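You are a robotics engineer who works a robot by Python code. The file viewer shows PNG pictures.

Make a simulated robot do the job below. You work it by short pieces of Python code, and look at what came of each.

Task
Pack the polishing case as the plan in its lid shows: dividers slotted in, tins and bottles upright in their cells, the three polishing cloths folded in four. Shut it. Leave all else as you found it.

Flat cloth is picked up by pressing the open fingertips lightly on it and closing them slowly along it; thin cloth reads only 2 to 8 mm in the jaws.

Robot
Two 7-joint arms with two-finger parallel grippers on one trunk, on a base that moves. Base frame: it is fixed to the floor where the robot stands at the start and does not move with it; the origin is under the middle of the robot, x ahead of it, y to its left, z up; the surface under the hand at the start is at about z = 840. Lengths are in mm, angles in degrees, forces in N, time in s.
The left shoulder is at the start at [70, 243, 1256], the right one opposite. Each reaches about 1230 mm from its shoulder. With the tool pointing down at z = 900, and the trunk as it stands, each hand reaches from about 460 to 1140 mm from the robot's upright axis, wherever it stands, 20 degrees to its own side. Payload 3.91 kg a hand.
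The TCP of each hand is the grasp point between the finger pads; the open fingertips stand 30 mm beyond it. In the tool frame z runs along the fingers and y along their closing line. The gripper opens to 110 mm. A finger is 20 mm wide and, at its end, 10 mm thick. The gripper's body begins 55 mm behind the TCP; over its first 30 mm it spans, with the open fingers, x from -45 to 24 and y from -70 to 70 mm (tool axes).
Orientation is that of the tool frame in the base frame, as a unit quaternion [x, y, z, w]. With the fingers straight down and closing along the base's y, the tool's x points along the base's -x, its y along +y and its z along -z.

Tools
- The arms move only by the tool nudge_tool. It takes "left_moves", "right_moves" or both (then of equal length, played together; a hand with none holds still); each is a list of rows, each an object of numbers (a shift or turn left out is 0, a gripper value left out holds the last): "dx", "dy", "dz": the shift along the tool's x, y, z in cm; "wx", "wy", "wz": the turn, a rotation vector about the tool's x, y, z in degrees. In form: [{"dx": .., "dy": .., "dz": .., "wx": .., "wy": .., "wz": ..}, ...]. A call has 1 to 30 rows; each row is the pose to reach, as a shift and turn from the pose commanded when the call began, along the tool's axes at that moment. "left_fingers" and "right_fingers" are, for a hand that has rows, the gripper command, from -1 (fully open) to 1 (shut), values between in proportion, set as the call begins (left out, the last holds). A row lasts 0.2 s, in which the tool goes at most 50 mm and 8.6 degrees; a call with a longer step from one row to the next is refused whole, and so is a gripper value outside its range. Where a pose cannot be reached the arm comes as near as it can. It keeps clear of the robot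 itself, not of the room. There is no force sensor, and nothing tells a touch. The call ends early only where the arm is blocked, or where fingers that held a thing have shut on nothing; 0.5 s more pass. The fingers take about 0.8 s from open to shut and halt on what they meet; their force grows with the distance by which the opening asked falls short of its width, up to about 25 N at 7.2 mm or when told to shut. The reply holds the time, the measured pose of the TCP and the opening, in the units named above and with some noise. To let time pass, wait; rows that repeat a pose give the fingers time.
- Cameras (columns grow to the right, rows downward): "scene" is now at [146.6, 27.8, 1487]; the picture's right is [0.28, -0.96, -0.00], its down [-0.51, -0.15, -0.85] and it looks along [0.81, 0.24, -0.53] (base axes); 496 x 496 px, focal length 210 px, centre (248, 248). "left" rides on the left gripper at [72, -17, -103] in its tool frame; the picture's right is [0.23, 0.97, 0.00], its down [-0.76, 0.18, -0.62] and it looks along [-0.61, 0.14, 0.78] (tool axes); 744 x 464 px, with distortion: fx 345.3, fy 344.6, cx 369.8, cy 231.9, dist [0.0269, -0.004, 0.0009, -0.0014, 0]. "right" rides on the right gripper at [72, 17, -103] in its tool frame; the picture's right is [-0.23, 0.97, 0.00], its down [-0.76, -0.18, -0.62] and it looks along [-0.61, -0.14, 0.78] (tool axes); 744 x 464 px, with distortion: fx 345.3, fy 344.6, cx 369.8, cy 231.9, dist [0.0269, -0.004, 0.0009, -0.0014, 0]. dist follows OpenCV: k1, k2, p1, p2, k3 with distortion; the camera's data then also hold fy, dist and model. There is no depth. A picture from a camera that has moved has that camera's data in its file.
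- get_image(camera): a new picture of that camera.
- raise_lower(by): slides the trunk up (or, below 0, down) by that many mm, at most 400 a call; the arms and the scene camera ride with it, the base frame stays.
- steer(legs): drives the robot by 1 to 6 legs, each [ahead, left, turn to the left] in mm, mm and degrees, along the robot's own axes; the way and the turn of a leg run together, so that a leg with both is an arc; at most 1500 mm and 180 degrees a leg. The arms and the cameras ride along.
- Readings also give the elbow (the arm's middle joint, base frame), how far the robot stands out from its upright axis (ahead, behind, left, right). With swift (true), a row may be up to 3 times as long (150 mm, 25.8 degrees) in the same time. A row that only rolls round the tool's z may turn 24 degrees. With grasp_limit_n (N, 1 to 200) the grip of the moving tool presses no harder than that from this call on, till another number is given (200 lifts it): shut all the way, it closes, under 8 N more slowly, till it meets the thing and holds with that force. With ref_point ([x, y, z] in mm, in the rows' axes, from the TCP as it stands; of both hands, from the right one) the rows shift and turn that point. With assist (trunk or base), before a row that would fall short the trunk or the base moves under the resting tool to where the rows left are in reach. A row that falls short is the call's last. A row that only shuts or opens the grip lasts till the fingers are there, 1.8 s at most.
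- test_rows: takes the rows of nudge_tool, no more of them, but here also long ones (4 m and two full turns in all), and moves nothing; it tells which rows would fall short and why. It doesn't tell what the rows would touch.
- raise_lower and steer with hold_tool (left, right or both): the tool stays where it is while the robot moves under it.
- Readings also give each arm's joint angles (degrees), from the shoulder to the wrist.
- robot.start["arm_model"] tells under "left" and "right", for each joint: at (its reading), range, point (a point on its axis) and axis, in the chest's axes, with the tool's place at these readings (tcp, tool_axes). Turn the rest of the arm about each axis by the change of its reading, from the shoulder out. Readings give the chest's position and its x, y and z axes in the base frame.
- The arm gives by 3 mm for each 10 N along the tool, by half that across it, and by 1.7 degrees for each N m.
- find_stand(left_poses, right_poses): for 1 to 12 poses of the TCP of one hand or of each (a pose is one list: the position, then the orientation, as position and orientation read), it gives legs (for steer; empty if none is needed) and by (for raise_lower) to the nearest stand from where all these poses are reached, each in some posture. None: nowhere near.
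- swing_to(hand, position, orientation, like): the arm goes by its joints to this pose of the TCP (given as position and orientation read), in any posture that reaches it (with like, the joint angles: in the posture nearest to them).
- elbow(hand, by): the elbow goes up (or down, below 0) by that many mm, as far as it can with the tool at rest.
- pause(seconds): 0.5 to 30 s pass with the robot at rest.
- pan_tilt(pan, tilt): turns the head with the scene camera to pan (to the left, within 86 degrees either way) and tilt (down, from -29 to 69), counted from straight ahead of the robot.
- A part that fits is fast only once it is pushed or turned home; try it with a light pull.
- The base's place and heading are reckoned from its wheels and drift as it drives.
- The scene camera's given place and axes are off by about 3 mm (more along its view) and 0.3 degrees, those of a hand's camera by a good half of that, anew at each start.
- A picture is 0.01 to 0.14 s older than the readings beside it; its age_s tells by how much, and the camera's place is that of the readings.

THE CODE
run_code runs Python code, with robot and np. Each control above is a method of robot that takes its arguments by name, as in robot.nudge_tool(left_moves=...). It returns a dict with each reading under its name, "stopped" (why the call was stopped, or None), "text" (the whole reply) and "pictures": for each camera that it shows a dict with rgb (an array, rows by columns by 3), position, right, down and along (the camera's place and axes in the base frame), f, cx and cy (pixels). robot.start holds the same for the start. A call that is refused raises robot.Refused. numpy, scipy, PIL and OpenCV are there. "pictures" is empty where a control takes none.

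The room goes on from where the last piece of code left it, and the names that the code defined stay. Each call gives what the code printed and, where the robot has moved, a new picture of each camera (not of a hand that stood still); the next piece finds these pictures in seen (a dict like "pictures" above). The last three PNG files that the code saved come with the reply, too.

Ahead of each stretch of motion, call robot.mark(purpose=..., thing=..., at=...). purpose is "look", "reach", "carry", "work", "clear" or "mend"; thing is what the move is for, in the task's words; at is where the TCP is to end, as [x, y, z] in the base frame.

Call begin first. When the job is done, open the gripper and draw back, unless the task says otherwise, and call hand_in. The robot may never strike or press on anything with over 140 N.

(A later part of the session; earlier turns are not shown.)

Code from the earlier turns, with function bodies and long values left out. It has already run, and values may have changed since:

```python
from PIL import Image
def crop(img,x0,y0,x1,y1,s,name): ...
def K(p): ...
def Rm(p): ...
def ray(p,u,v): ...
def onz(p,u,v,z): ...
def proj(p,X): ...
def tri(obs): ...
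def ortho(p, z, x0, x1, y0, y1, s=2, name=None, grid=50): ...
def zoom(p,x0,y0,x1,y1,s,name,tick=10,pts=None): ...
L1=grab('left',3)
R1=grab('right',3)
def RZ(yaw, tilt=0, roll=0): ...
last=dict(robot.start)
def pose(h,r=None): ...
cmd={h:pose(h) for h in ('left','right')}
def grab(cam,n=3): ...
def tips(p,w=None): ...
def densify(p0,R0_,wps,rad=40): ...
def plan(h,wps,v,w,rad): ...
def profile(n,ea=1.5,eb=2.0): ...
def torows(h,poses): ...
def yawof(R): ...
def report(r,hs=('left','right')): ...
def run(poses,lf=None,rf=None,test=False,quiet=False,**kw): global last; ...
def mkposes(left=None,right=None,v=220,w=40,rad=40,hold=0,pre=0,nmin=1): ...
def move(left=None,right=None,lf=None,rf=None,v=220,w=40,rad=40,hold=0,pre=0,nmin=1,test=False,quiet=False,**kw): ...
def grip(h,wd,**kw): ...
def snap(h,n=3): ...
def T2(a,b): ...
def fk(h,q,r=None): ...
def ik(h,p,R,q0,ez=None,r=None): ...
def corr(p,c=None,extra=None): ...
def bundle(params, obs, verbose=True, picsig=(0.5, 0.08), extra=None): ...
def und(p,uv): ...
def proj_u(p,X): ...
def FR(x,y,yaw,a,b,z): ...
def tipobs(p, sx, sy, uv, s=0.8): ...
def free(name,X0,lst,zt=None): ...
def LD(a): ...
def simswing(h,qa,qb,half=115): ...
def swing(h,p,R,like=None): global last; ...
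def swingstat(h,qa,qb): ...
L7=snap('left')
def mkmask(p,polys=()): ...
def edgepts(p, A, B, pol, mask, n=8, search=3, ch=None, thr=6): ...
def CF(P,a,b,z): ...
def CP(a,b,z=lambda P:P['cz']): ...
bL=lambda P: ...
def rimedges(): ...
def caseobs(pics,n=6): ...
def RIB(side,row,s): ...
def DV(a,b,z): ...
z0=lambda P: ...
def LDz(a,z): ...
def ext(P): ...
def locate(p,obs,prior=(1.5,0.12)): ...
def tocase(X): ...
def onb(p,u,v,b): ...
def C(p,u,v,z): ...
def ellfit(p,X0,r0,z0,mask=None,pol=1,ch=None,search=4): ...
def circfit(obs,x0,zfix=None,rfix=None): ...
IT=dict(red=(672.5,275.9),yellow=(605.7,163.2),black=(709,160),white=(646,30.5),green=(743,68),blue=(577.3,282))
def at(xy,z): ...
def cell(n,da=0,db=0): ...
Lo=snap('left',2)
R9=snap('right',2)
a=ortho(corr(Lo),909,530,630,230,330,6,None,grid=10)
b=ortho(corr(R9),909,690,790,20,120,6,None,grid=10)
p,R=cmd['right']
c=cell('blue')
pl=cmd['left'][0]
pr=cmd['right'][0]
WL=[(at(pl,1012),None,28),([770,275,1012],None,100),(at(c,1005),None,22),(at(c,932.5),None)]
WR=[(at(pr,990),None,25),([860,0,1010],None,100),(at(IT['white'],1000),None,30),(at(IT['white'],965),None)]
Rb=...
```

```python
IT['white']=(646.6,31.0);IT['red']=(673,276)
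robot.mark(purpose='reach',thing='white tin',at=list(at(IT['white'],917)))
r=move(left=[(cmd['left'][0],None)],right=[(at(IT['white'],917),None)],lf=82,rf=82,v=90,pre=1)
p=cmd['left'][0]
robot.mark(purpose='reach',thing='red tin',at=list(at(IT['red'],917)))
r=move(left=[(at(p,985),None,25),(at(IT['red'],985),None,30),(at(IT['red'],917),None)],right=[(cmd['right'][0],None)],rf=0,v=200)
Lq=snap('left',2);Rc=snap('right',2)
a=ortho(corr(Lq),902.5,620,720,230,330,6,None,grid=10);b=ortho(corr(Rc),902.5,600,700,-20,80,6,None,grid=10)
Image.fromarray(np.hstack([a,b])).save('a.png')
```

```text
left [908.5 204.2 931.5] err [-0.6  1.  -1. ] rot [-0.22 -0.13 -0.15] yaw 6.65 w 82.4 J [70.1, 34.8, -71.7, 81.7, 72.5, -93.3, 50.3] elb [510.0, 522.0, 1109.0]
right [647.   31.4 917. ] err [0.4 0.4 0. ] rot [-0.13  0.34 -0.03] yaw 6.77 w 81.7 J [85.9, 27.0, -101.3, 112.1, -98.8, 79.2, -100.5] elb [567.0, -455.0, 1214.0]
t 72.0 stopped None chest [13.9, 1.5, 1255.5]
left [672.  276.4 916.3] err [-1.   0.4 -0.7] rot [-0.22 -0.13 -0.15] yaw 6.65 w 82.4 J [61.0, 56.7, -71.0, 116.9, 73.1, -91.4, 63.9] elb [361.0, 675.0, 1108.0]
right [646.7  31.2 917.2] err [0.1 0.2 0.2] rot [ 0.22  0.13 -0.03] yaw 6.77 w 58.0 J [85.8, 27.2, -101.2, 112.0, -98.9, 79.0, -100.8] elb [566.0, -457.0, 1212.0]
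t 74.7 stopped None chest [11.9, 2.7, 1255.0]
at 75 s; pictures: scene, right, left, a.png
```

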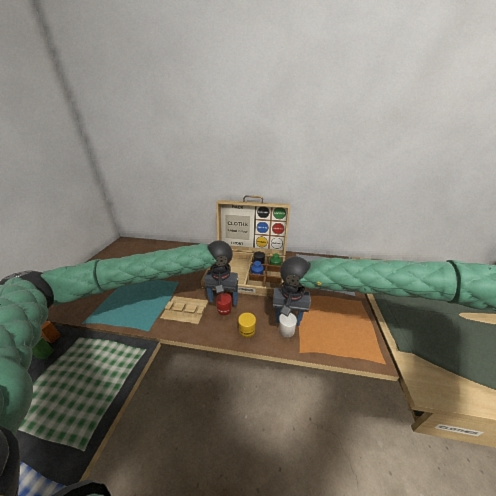

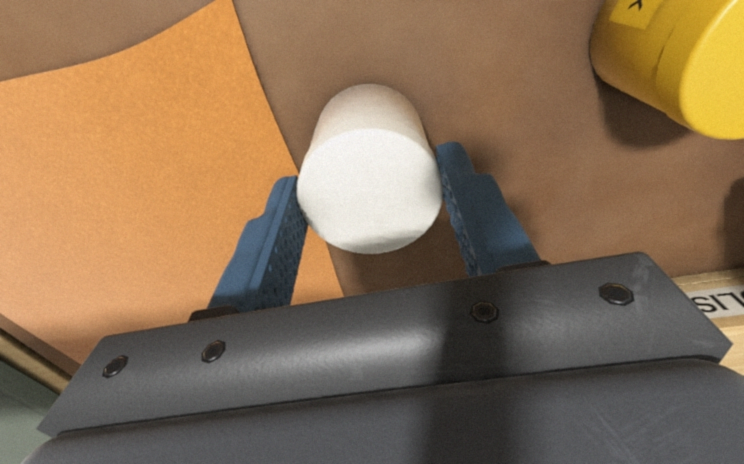

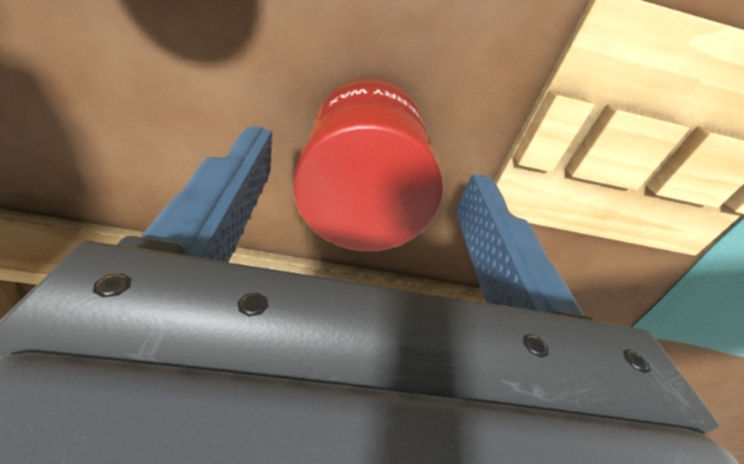

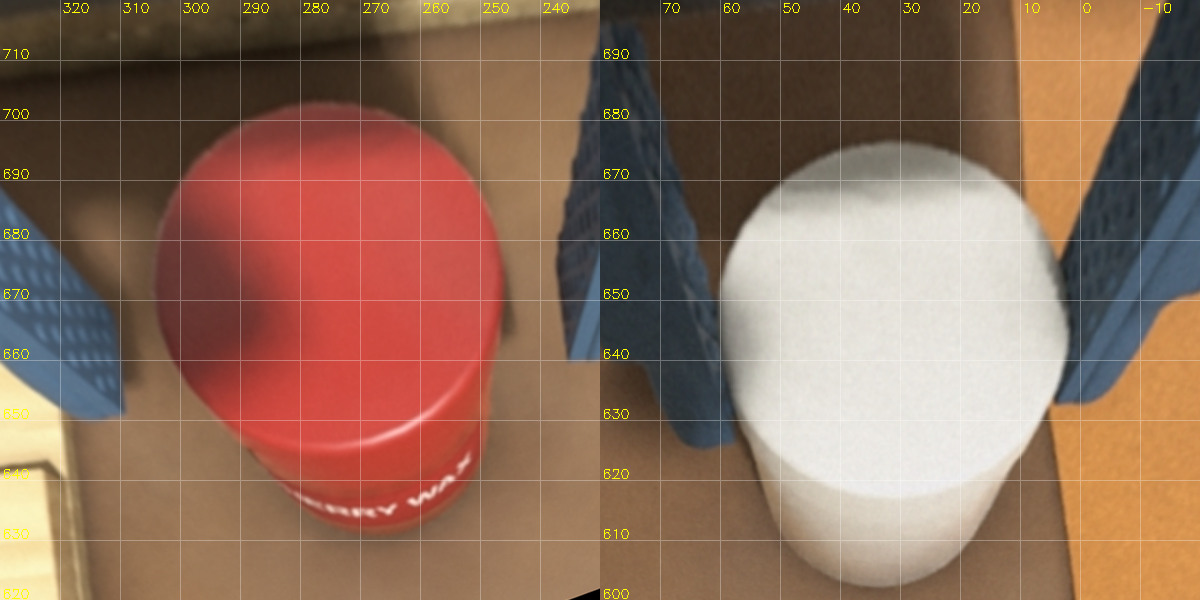

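```python
c=cell('white')
robot.mark(purpose='carry',thing='white tin',at=list(at(c,924.5)))
p=cmd['right'][0]
r=move(right=[(at(p,992),None,28),(at(c,992),None,22),(at(c,924.5),None)],left=[(cmd['left'][0],None)],lf=0,v=170)
S4=snap('scene',6)
ortho(corr(S4),841,420,1220,-350,900,1,'a.png');
```

```text
left [672.1 276.7 916.5] err [-0.9  0.7 -0.5] rot [ 0.22  0.24 -0.15] yaw 6.65 w 58.0 J [61.1, 56.5, -71.0, 116.8, 73.2, -92.0, 64.0] elb [363.0, 674.0, 1108.0]
right [839.5 114.  925.1] err [0.3 0.1 0.6] rot [ 0.22  0.24 -0.03] yaw 6.77 w 58.0 J [85.4, 13.1, -97.7, 79.6, -93.1, 80.1, -119.7] elb [603.0, -329.0, 1208.0]
t 77.8 stopped None chest [12.8, 3.9, 1255.5]
at 78 s; pictures: scene, right, left, a.png
```

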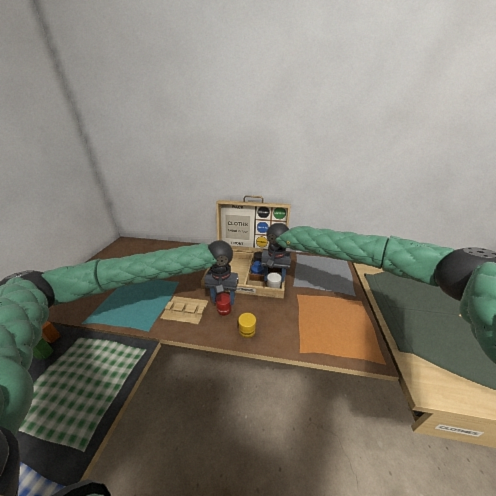

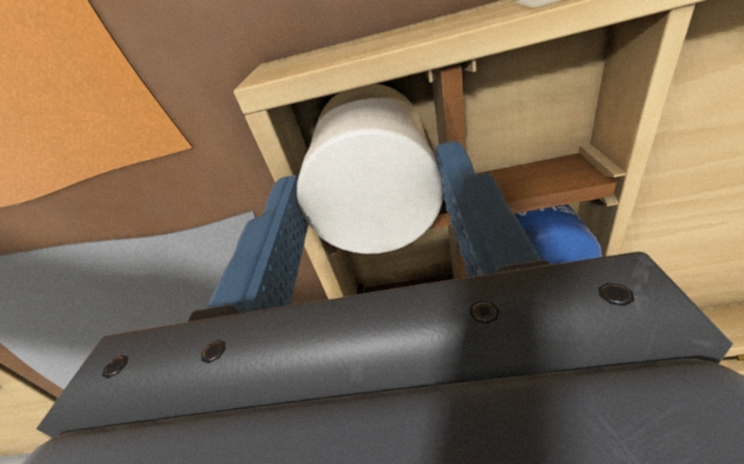

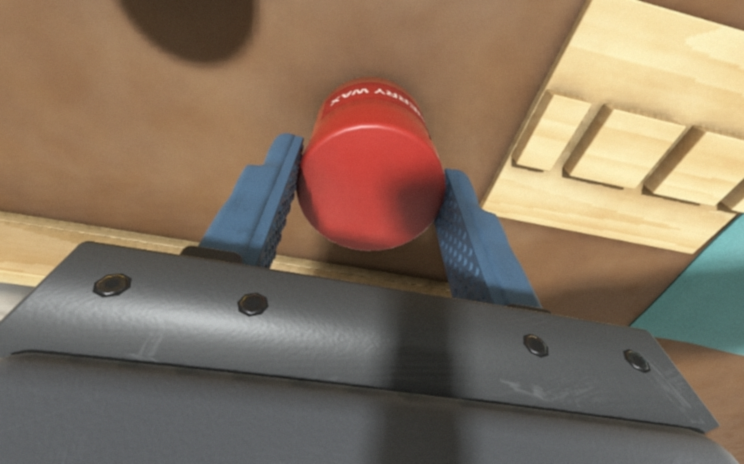

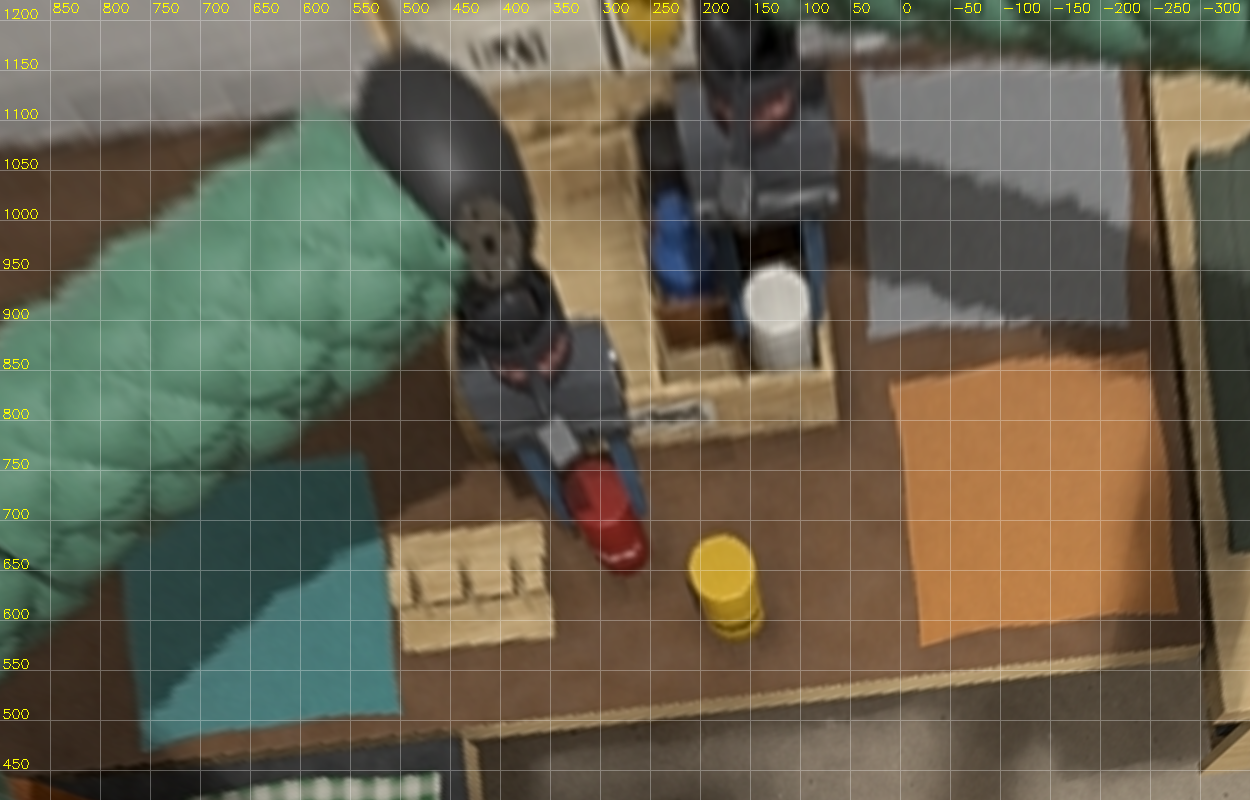

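```python
ortho(corr(R1),841.5,540,960,-320,80,2.5,'a.png',grid=20);
ortho(corr(L7),841.5,820,1250,-300,120,2.5,'b.png',grid=20);
ortho(corr(L1),841.5,440,800,470,830,2.5,'c.png',grid=20);
```

```text
at 78 s; pictures: a.png, b.png, c.png
```

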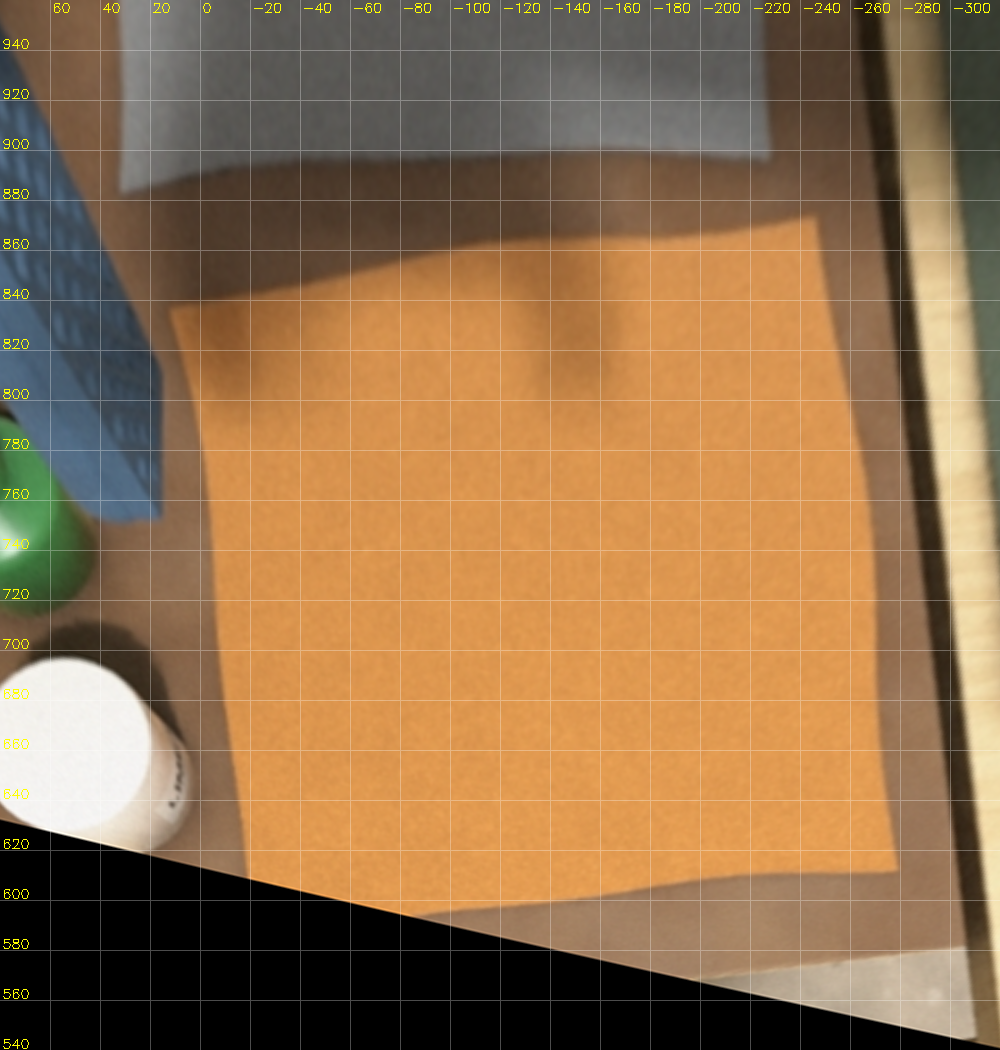

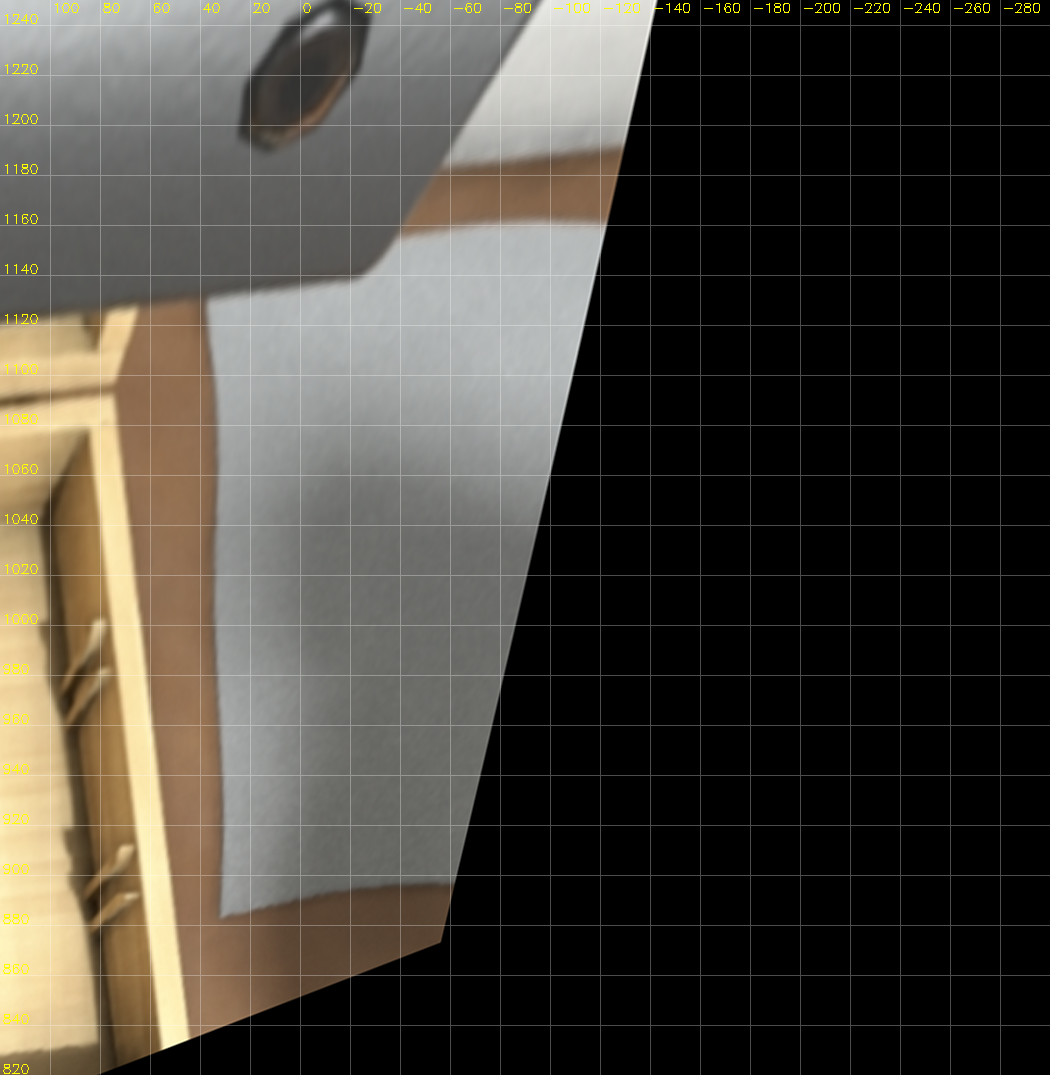

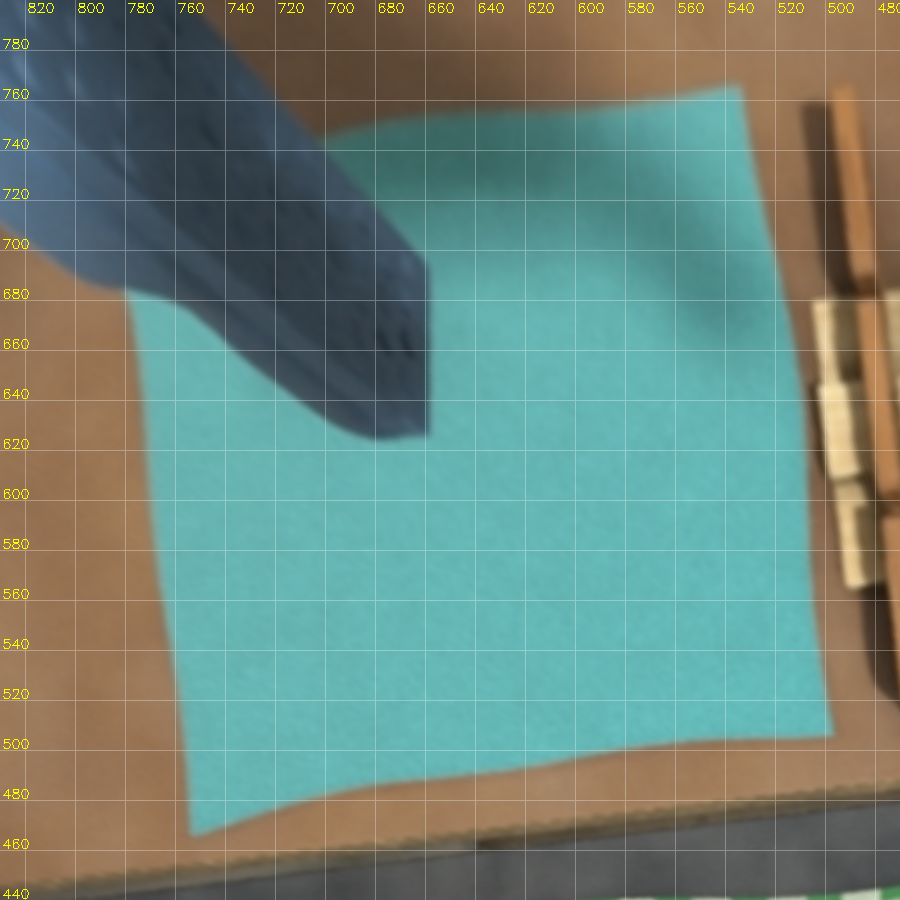

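```python
print(onz(corr(Rb),265,-3,841.5),onz(corr(Rc),230,-3,841.5))
robot.mark(purpose='clear',thing='white tin',at=[737.5,-231,1000])
r=run({'right':[cmd['right']]*2},rf=70,quiet=True)
c=cell('red',-1.5)
robot.mark(purpose='carry',thing='red tin',at=list(at(c,924)))
pl=cmd['left'][0];pr=cmd['right'][0]
WL=[(at(pl,1010),None,30),(at(c,1010),None,18),(at(c,924),None)]
WR=[(at(pr,985),None,25),([737.5,-231,1000],RZ(-82))]
move(left=WL,right=WR,test=True)
r=move(left=WL,right=WR,v=180,w=42)
Rd=snap('right',2)
```

```text
[580.39870162 -19.99214757 841.5       ] [577.93063726 -20.78656341 841.5       ]
14 rows: every row is in reach
left [916.4 123.3 924.5] err [-0.8  0.1  0.5] rot [ 0.22  0.13 -0.15] yaw 6.65 w 58.0 J [70.5, 28.0, -72.5, 78.4, 71.1, -93.9, 53.6] elb [539.0, 465.0, 1101.0]
right [ 738.  -231.4  998.7] err [ 0.5 -0.4 -1.3] rot [0.21 0.42 0.11] yaw -81.89 w 70.2 J [90.7, 50.7, -97.2, 109.9, -92.0, 83.3, -38.9] elb [441.0, -638.0, 1255.0]
t 82.5 stopped None chest [13.4, -1.7, 1254.5]
at 83 s; pictures: scene, right, left
```

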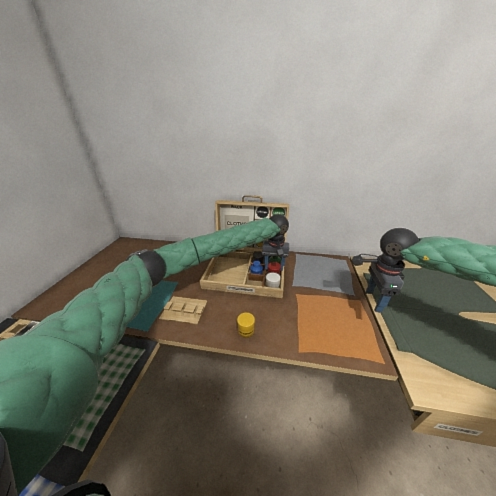

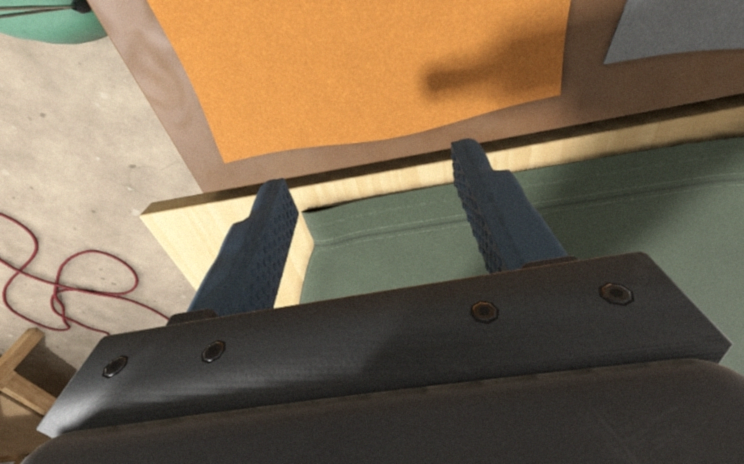

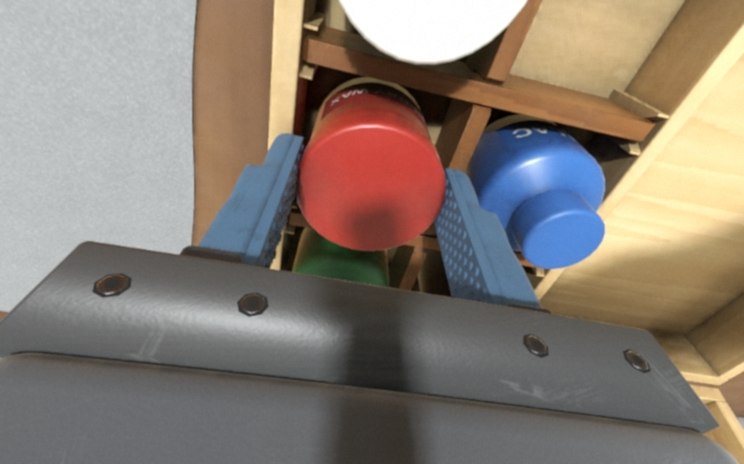

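```python
a=circfit([(corr(Lo),[(40,88),(60,108+22),(100,163),(135,171),(168,164),(180,138),(163,97),(120,63),(75,53)])],[606,163,902.5,29],zfix=902.5);print(a)
robot.mark(purpose='reach',thing='yellow tin',at=list(at(IT['yellow'],917)))
r=run({'left':[cmd['left']]*2},lf=78,quiet=True)
p=cmd['left'][0]
y_=np.array([606.5,163.0])
r=move(left=[(at(p,985),None,25),(at(y_,985),None,30),(at(y_,917),None)],v=200)
Lr=snap('left',2)
ortho(corr(Lr),902.5,560,660,110,210,6,'a.png',grid=10);
```

```text
(array([606.9, 164. , 902.5,  28.7]), np.float64(1.02))
left [605.8 163.2 916.7] err [-0.7  0.2 -0.3] rot [ 0.22  0.13 -0.15] yaw 6.65 w 78.1 J [60.1, 48.7, -72.8, 124.5, 70.3, -96.0, 78.5] elb [408.0, 625.0, 1074.0]
t 88.1 stopped None chest [11.5, -0.4, 1254.7]
at 88 s; pictures: scene, left, a.png
```

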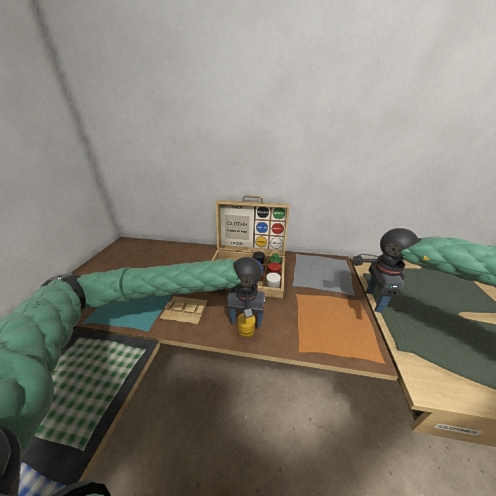

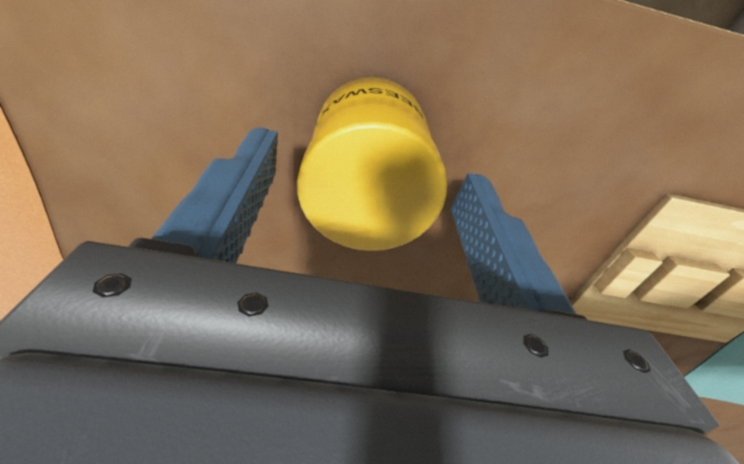

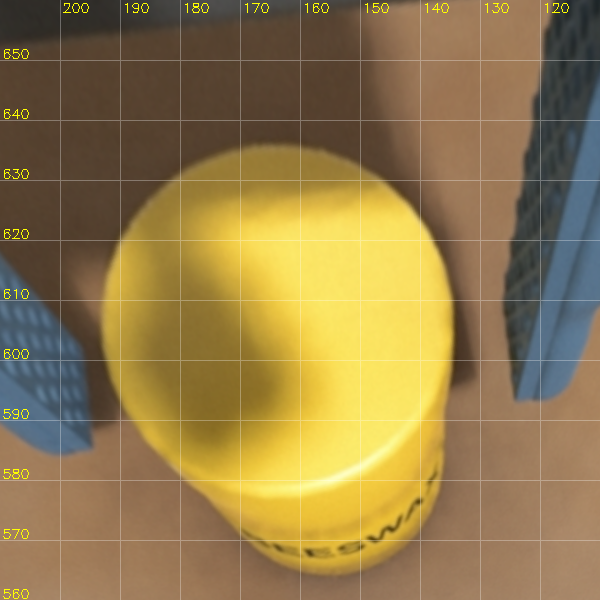

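```python
r=grip('left',0)
c=cell('yellow',-0.5)
robot.mark(purpose='carry',thing='yellow tin',at=list(at(c,924)))
p=cmd['left'][0]
if 54<last['left_gripper_width']<61:
    r=move(left=[(at(p,992),None,28),(at(c,992),None,20),(at(c,924),None)],v=170)
    Ls=snap('left',2)
```

```text
left [606.4 163.6 916.7] err [-0.1  0.6 -0.3] rot [ 0.    0.   -0.03] yaw 6.77 w 58.0 J [60.0, 48.8, -72.7, 124.6, 70.2, -95.7, 78.5] elb [407.0, 626.0, 1073.0]
t 89.1 stopped None chest [11.6, -0.4, 1254.6]
left [828.7 193.5 924.3] err [-0.5 -0.2  0.3] rot [ 0.01 -0.11 -0.03] yaw 6.77 w 58.0 J [66.9, 39.7, -71.5, 94.6, 72.2, -94.1, 58.1] elb [478.0, 561.0, 1095.0]
t 92.0 stopped None chest [13.0, -0.7, 1256.0]
at 92 s; pictures: scene, left
```

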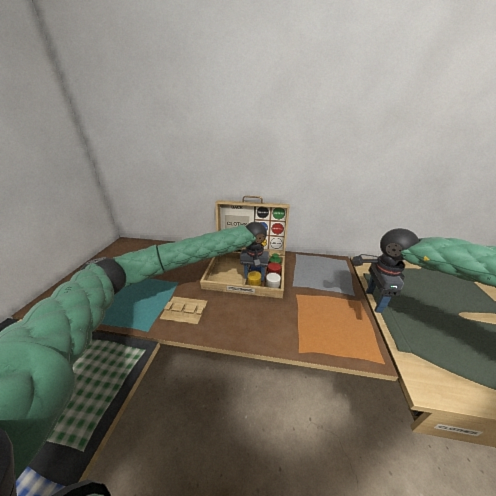

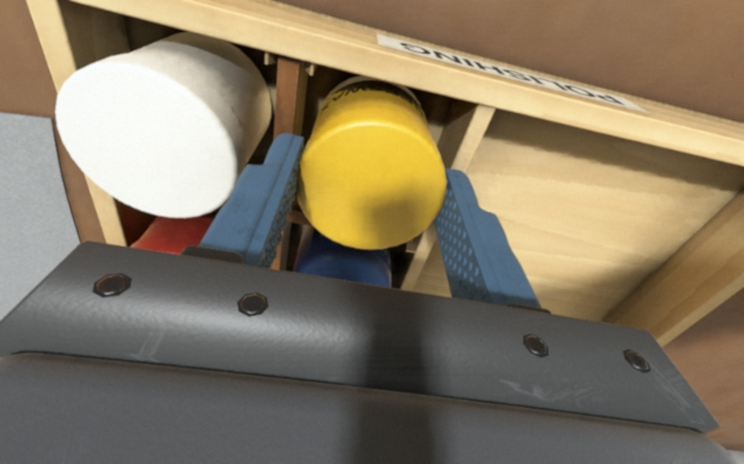

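```python
r=run({'left':[cmd['left']]*2},lf=68,quiet=True)
A_=np.array([706.5,-4.5]);B_=np.array([742.7,-262.5]);d_=(B_-A_)/np.linalg.norm(B_-A_)
pL=A_+36*d_;pR=B_-32*d_;print(pL,pR)
robot.mark(purpose='reach',thing='orange polishing cloth',at=list(at(pL,870)))
p=cmd['left'][0]
WL=[(at(p,985),None,25),(at(pL,975),RZ(-82),40),(at(pL,935),None)]
WR=[(at(pR,935),RZ(-82))]
move(left=WL+[(at(pL,870),None)],right=WR+[(at(pR,870),None)],test=True)
r=move(left=WL,right=WR,rf=56,v=200,w=42)
Lt=snap('left',2);Re=snap('right',2)
ortho(corr(Lt),841.5,540,920,-320,60,2,'a.png',grid=20);
```

```text
[711.50216418 -40.15078335] [ 738.25363184 -230.8104148 ]
17 rows: every row is in reach
left [711.  -39.3 935. ] err [-0.5  0.9  0. ] rot [0.16 0.01 0.19] yaw -81.81 w 67.7 J [71.8, 25.2, -81.3, 104.0, 73.6, -94.4, -5.0] elb [551.0, 440.0, 1103.0]
right [ 738.6 -230.7  934.3] err [ 0.3  0.1 -0.7] rot [0.21 0.42 0.19] yaw -81.81 w 56.2 J [86.9, 49.7, -99.6, 108.3, -95.8, 79.1, -38.9] elb [446.0, -632.0, 1229.0]
t 96.7 stopped None chest [13.0, -2.3, 1255.4]
at 97 s; pictures: scene, right, left, a.png
```

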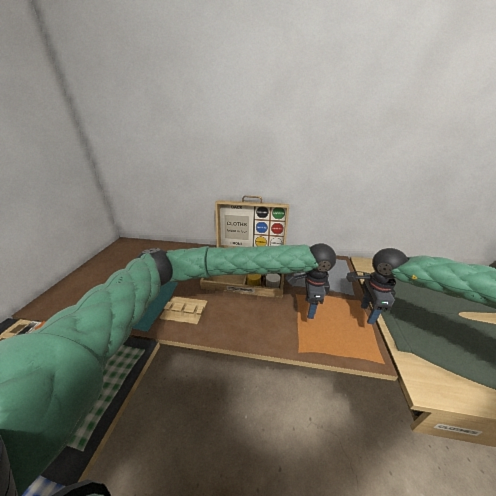

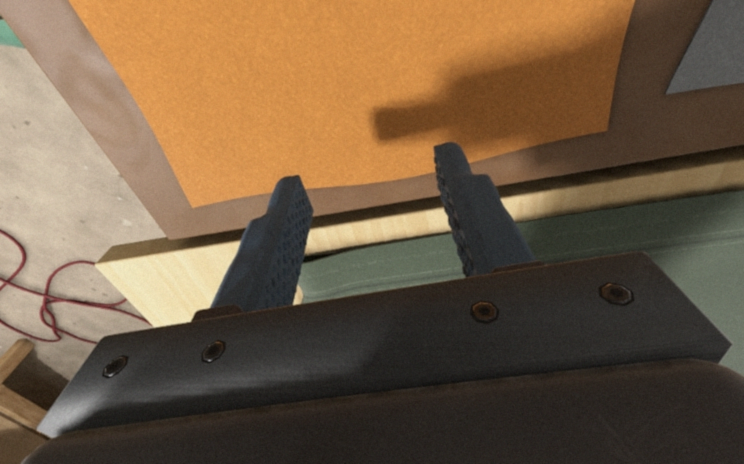

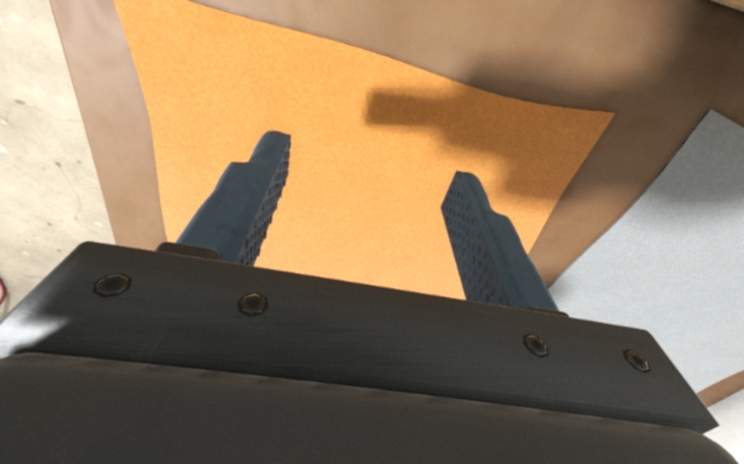

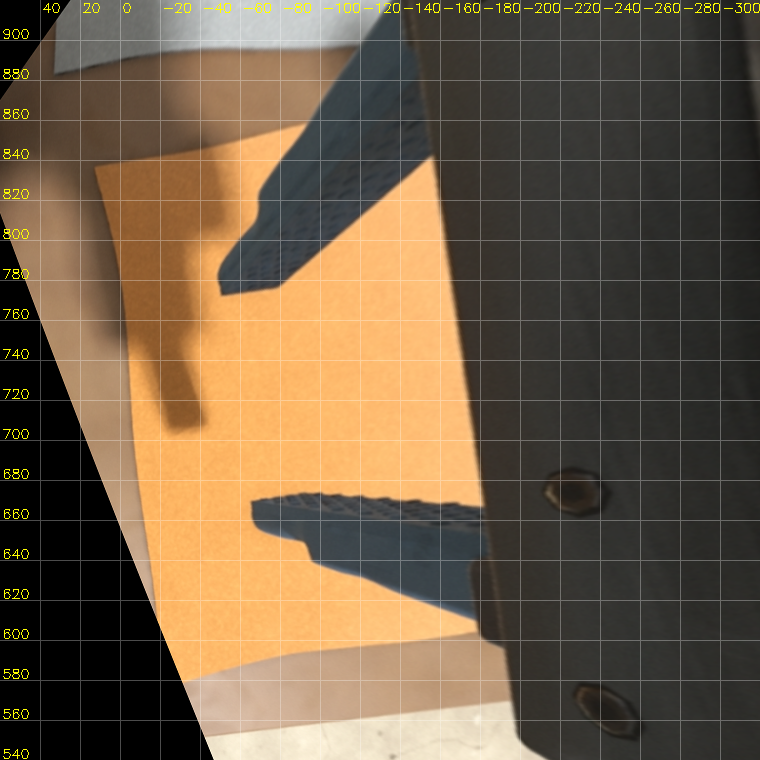

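```python
pL=np.array([714.5,-41.]);pR=np.array([739.2,-231.])
cmd['right']=(cmd['right'][0],pose('right')[1])
r=move(left=[(at(pL,870.3),RZ(-82.2))],right=[(at(pR,870.8),RZ(-82))],lf=56,v=80)
Lu=snap('left',2);Rf=snap('right',2)
```

```text
left [714.1 -40.  871.5] err [-0.4  1.   1.2] rot [0.32 0.02 0.07] yaw -82.13 w 55.8 J [68.3, 24.7, -83.5, 101.2, 69.6, -91.0, -7.0] elb [542.0, 435.0, 1073.0]
right [ 739.9 -231.3  871.3] err [ 0.7 -0.3  0.5] rot [ 0.01 -0.16 -0.3 ] yaw -82.3 w 56.2 J [83.3, 48.6, -101.9, 106.1, -99.8, 74.8, -38.3] elb [452.0, -624.0, 1204.0]
t 98.6 stopped None chest [12.2, -2.1, 1255.6]
at 99 s; pictures: scene, right, left
```

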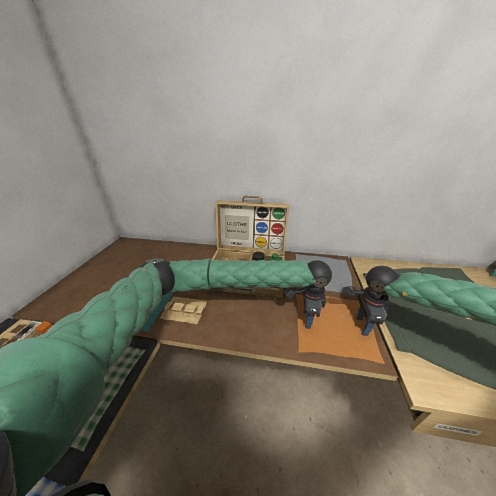

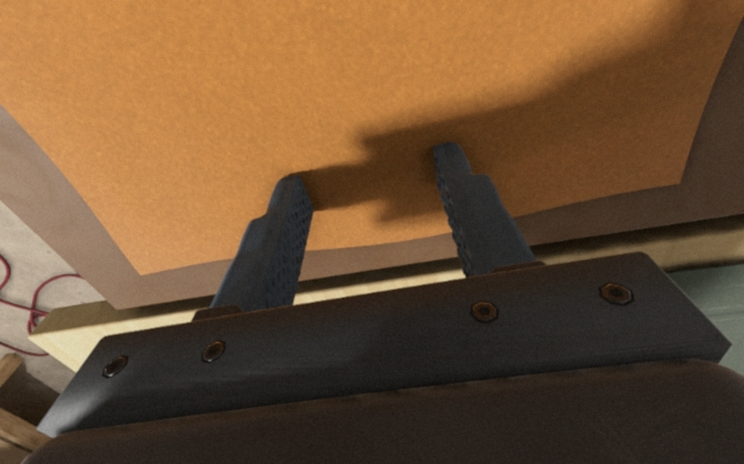

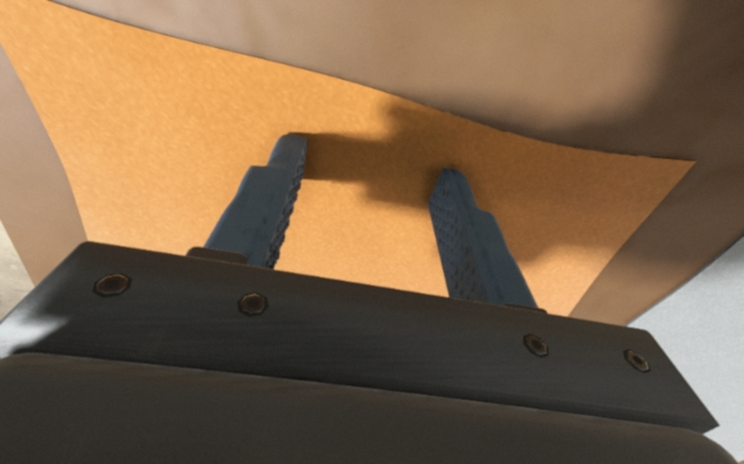

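```python
robot.mark(purpose='work',thing='orange polishing cloth: pinch and fold in half',at=list(at(pL,871)))
t0=last['clock']
r=run({'left':[cmd['left']],'right':[cmd['right']]},lf=0,rf=0,grasp_limit_n=7.5)
print(r['text'])
Lv=snap('left',2);Rg=snap('right',2)
```

```text
left [713.8 -40.2 871.5] err [-0.7  0.8  1.2] rot [0.16 0.01 0.07] yaw -82.13 w 2.5 J [68.2, 24.7, -83.4, 101.2, 69.5, -91.1, -6.9] elb [542.0, 435.0, 1072.0]
right [ 739.5 -230.7  871.4] err [0.3 0.3 0.6] rot [-0.15 -0.17  0.03] yaw -81.97 w 2.9 J [83.3, 48.5, -101.9, 106.2, -100.0, 75.0, -38.4] elb [452.0, -623.0, 1204.0]
t 103.2 stopped None chest [12.3, -2.2, 1255.5]
clock: 103.2
left_position: [713.8, -40.2, 871.5]
left_orientation: [0.657, 0.754, 0.001, -0.001]
left_gripper_width: 2.5
left_joint angles: [68.2, 24.7, -83.4, 101.2, 69.5, -91.1, -6.9]
left_elbow: [542.0, 435.0, 1072.0]
right_position: [739.5, -230.7, 871.4]
right_orientation: [0.656, 0.755, 0.0, 0.002]
right_gripper_width: 2.9
right_joint angles: [83.3, 48.5, -101.9, 106.2, -100.0, 75.0, -38.4]
right_elbow: [452.0, -623.0, 1204.0]
left joints allow a turn about the tool's z of: [160.0, -190.0]
right joints allow a turn about the tool's z of: [210.0, -130.0]
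trunk travel left (down, up): [-701.0, 239.0]
robot x, y, heading: [2.8, -1.7, -0.1]
stands out: [800.0, 270.0, 510.0, 710.0]
chest position: [12.3, -2.2, 1255.5]
chest axes: [[1.0, -0.0001, -0.0097], [0.0001, 1.0, 0.0018], [0.0097, -0.0018, 1.0]]
head pan, tilt: [16.3, 31.6]
at 103 s; pictures: scene, right, left
```

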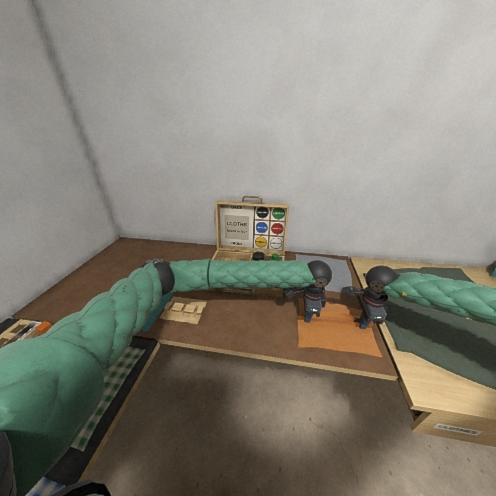

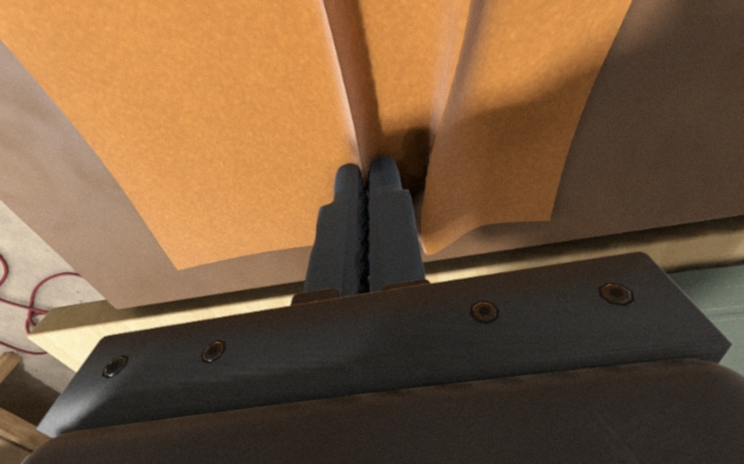

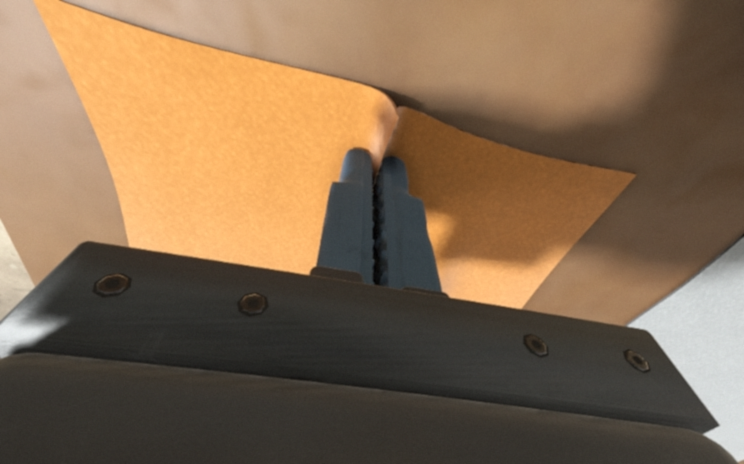

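```python
a=ortho(corr(Lv),841.5,540,920,-320,60,2,None,grid=20);b=ortho(corr(Rg),841.5,540,920,-320,60,2,None,grid=20)
Image.fromarray(np.hstack([a,b])).save('a.png')
zoom(Rg,290,0,520,290,4,'b.png');zoom(Lv,300,60,460,240,5,'c.png')
```

```text
at 103 s; pictures: a.png, b.png, c.png
```

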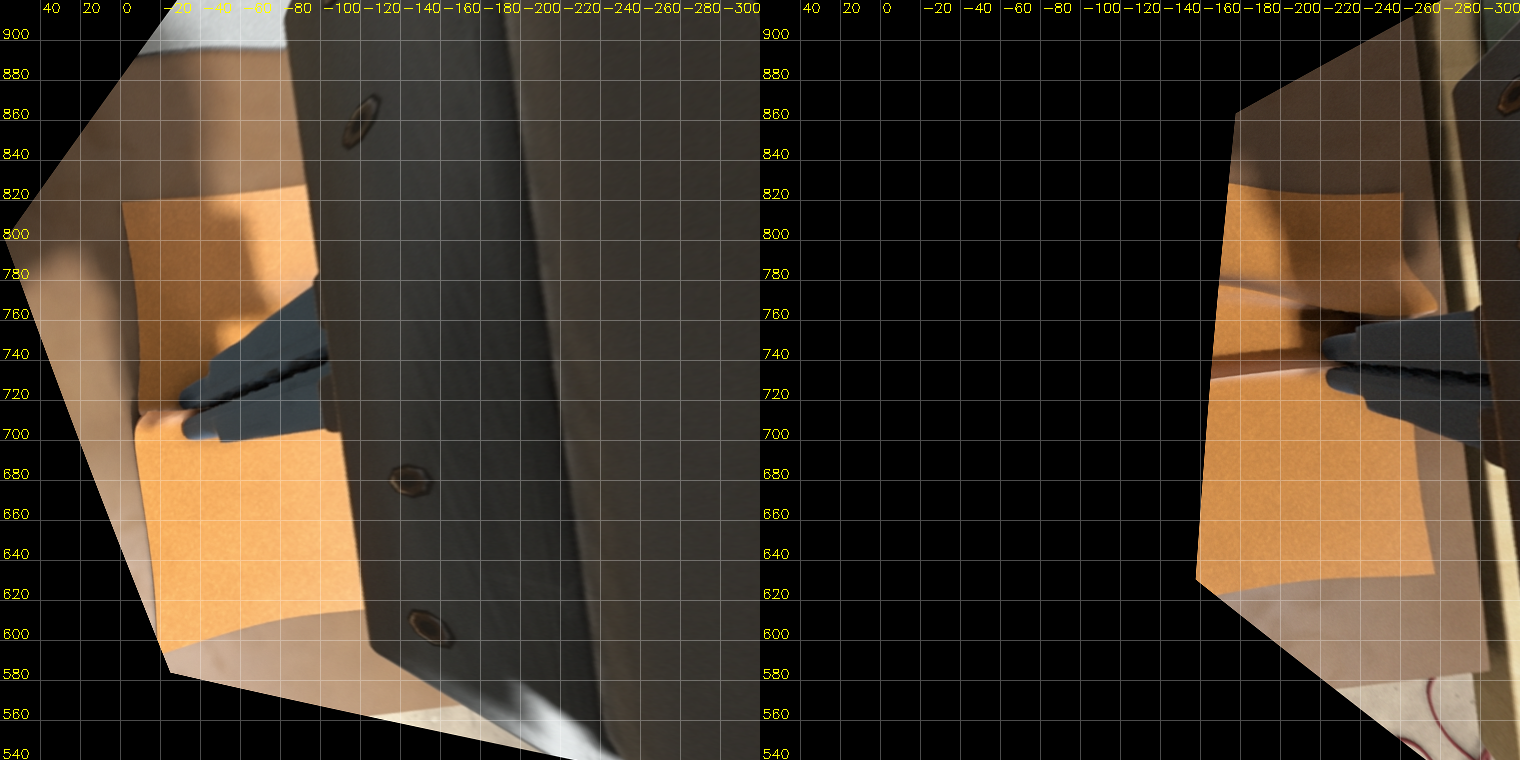

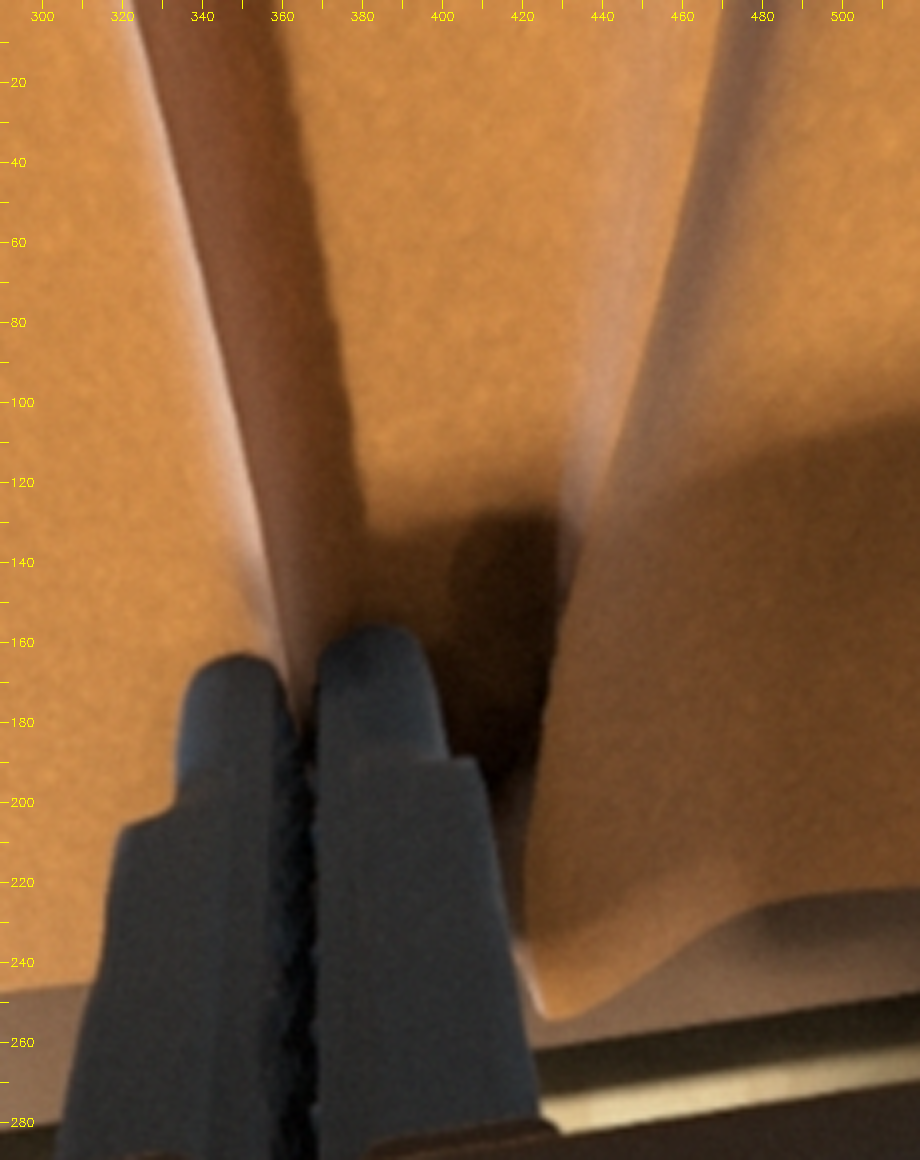

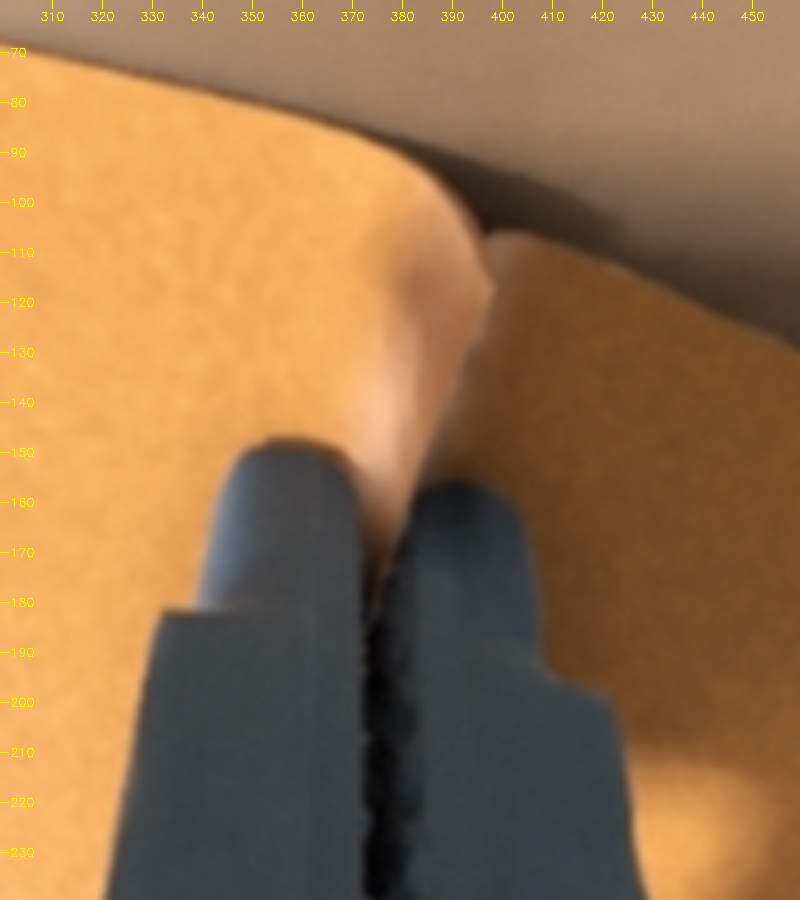

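```python
Uo=np.array([np.cos(np.radians(8)),np.sin(np.radians(8)),0]);Vo=np.array([-Uo[1],Uo[0],0])
pl=cmd['left'][0];pr=cmd['right'][0]
r=move(left=[(at(pl,1000)-15*Uo,None)],right=[(at(pr,1000)-15*Uo,None)],v=120)
S5=snap('scene',4)
zoom(S5,280,250,410,380,7,'a.png')
```

```text
left [699.1 -42.1 999.5] err [-0.5  1.  -0.5] rot [0.31 0.18 0.07] yaw -82.13 w 2.5 J [75.1, 25.1, -78.5, 106.7, 77.9, -98.7, -2.8] elb [560.0, 439.0, 1130.0]
right [ 724.3 -232.8  998.6] err [-0.   0.3 -1.4] rot [-0.08 -0.09  0.03] yaw -81.97 w 2.5 J [91.5, 51.5, -98.2, 112.0, -92.5, 82.9, -37.4] elb [435.0, -643.0, 1258.0]
t 105.1 stopped None chest [12.8, -2.5, 1252.6]
at 107 s; pictures: scene, right, left, a.png
```

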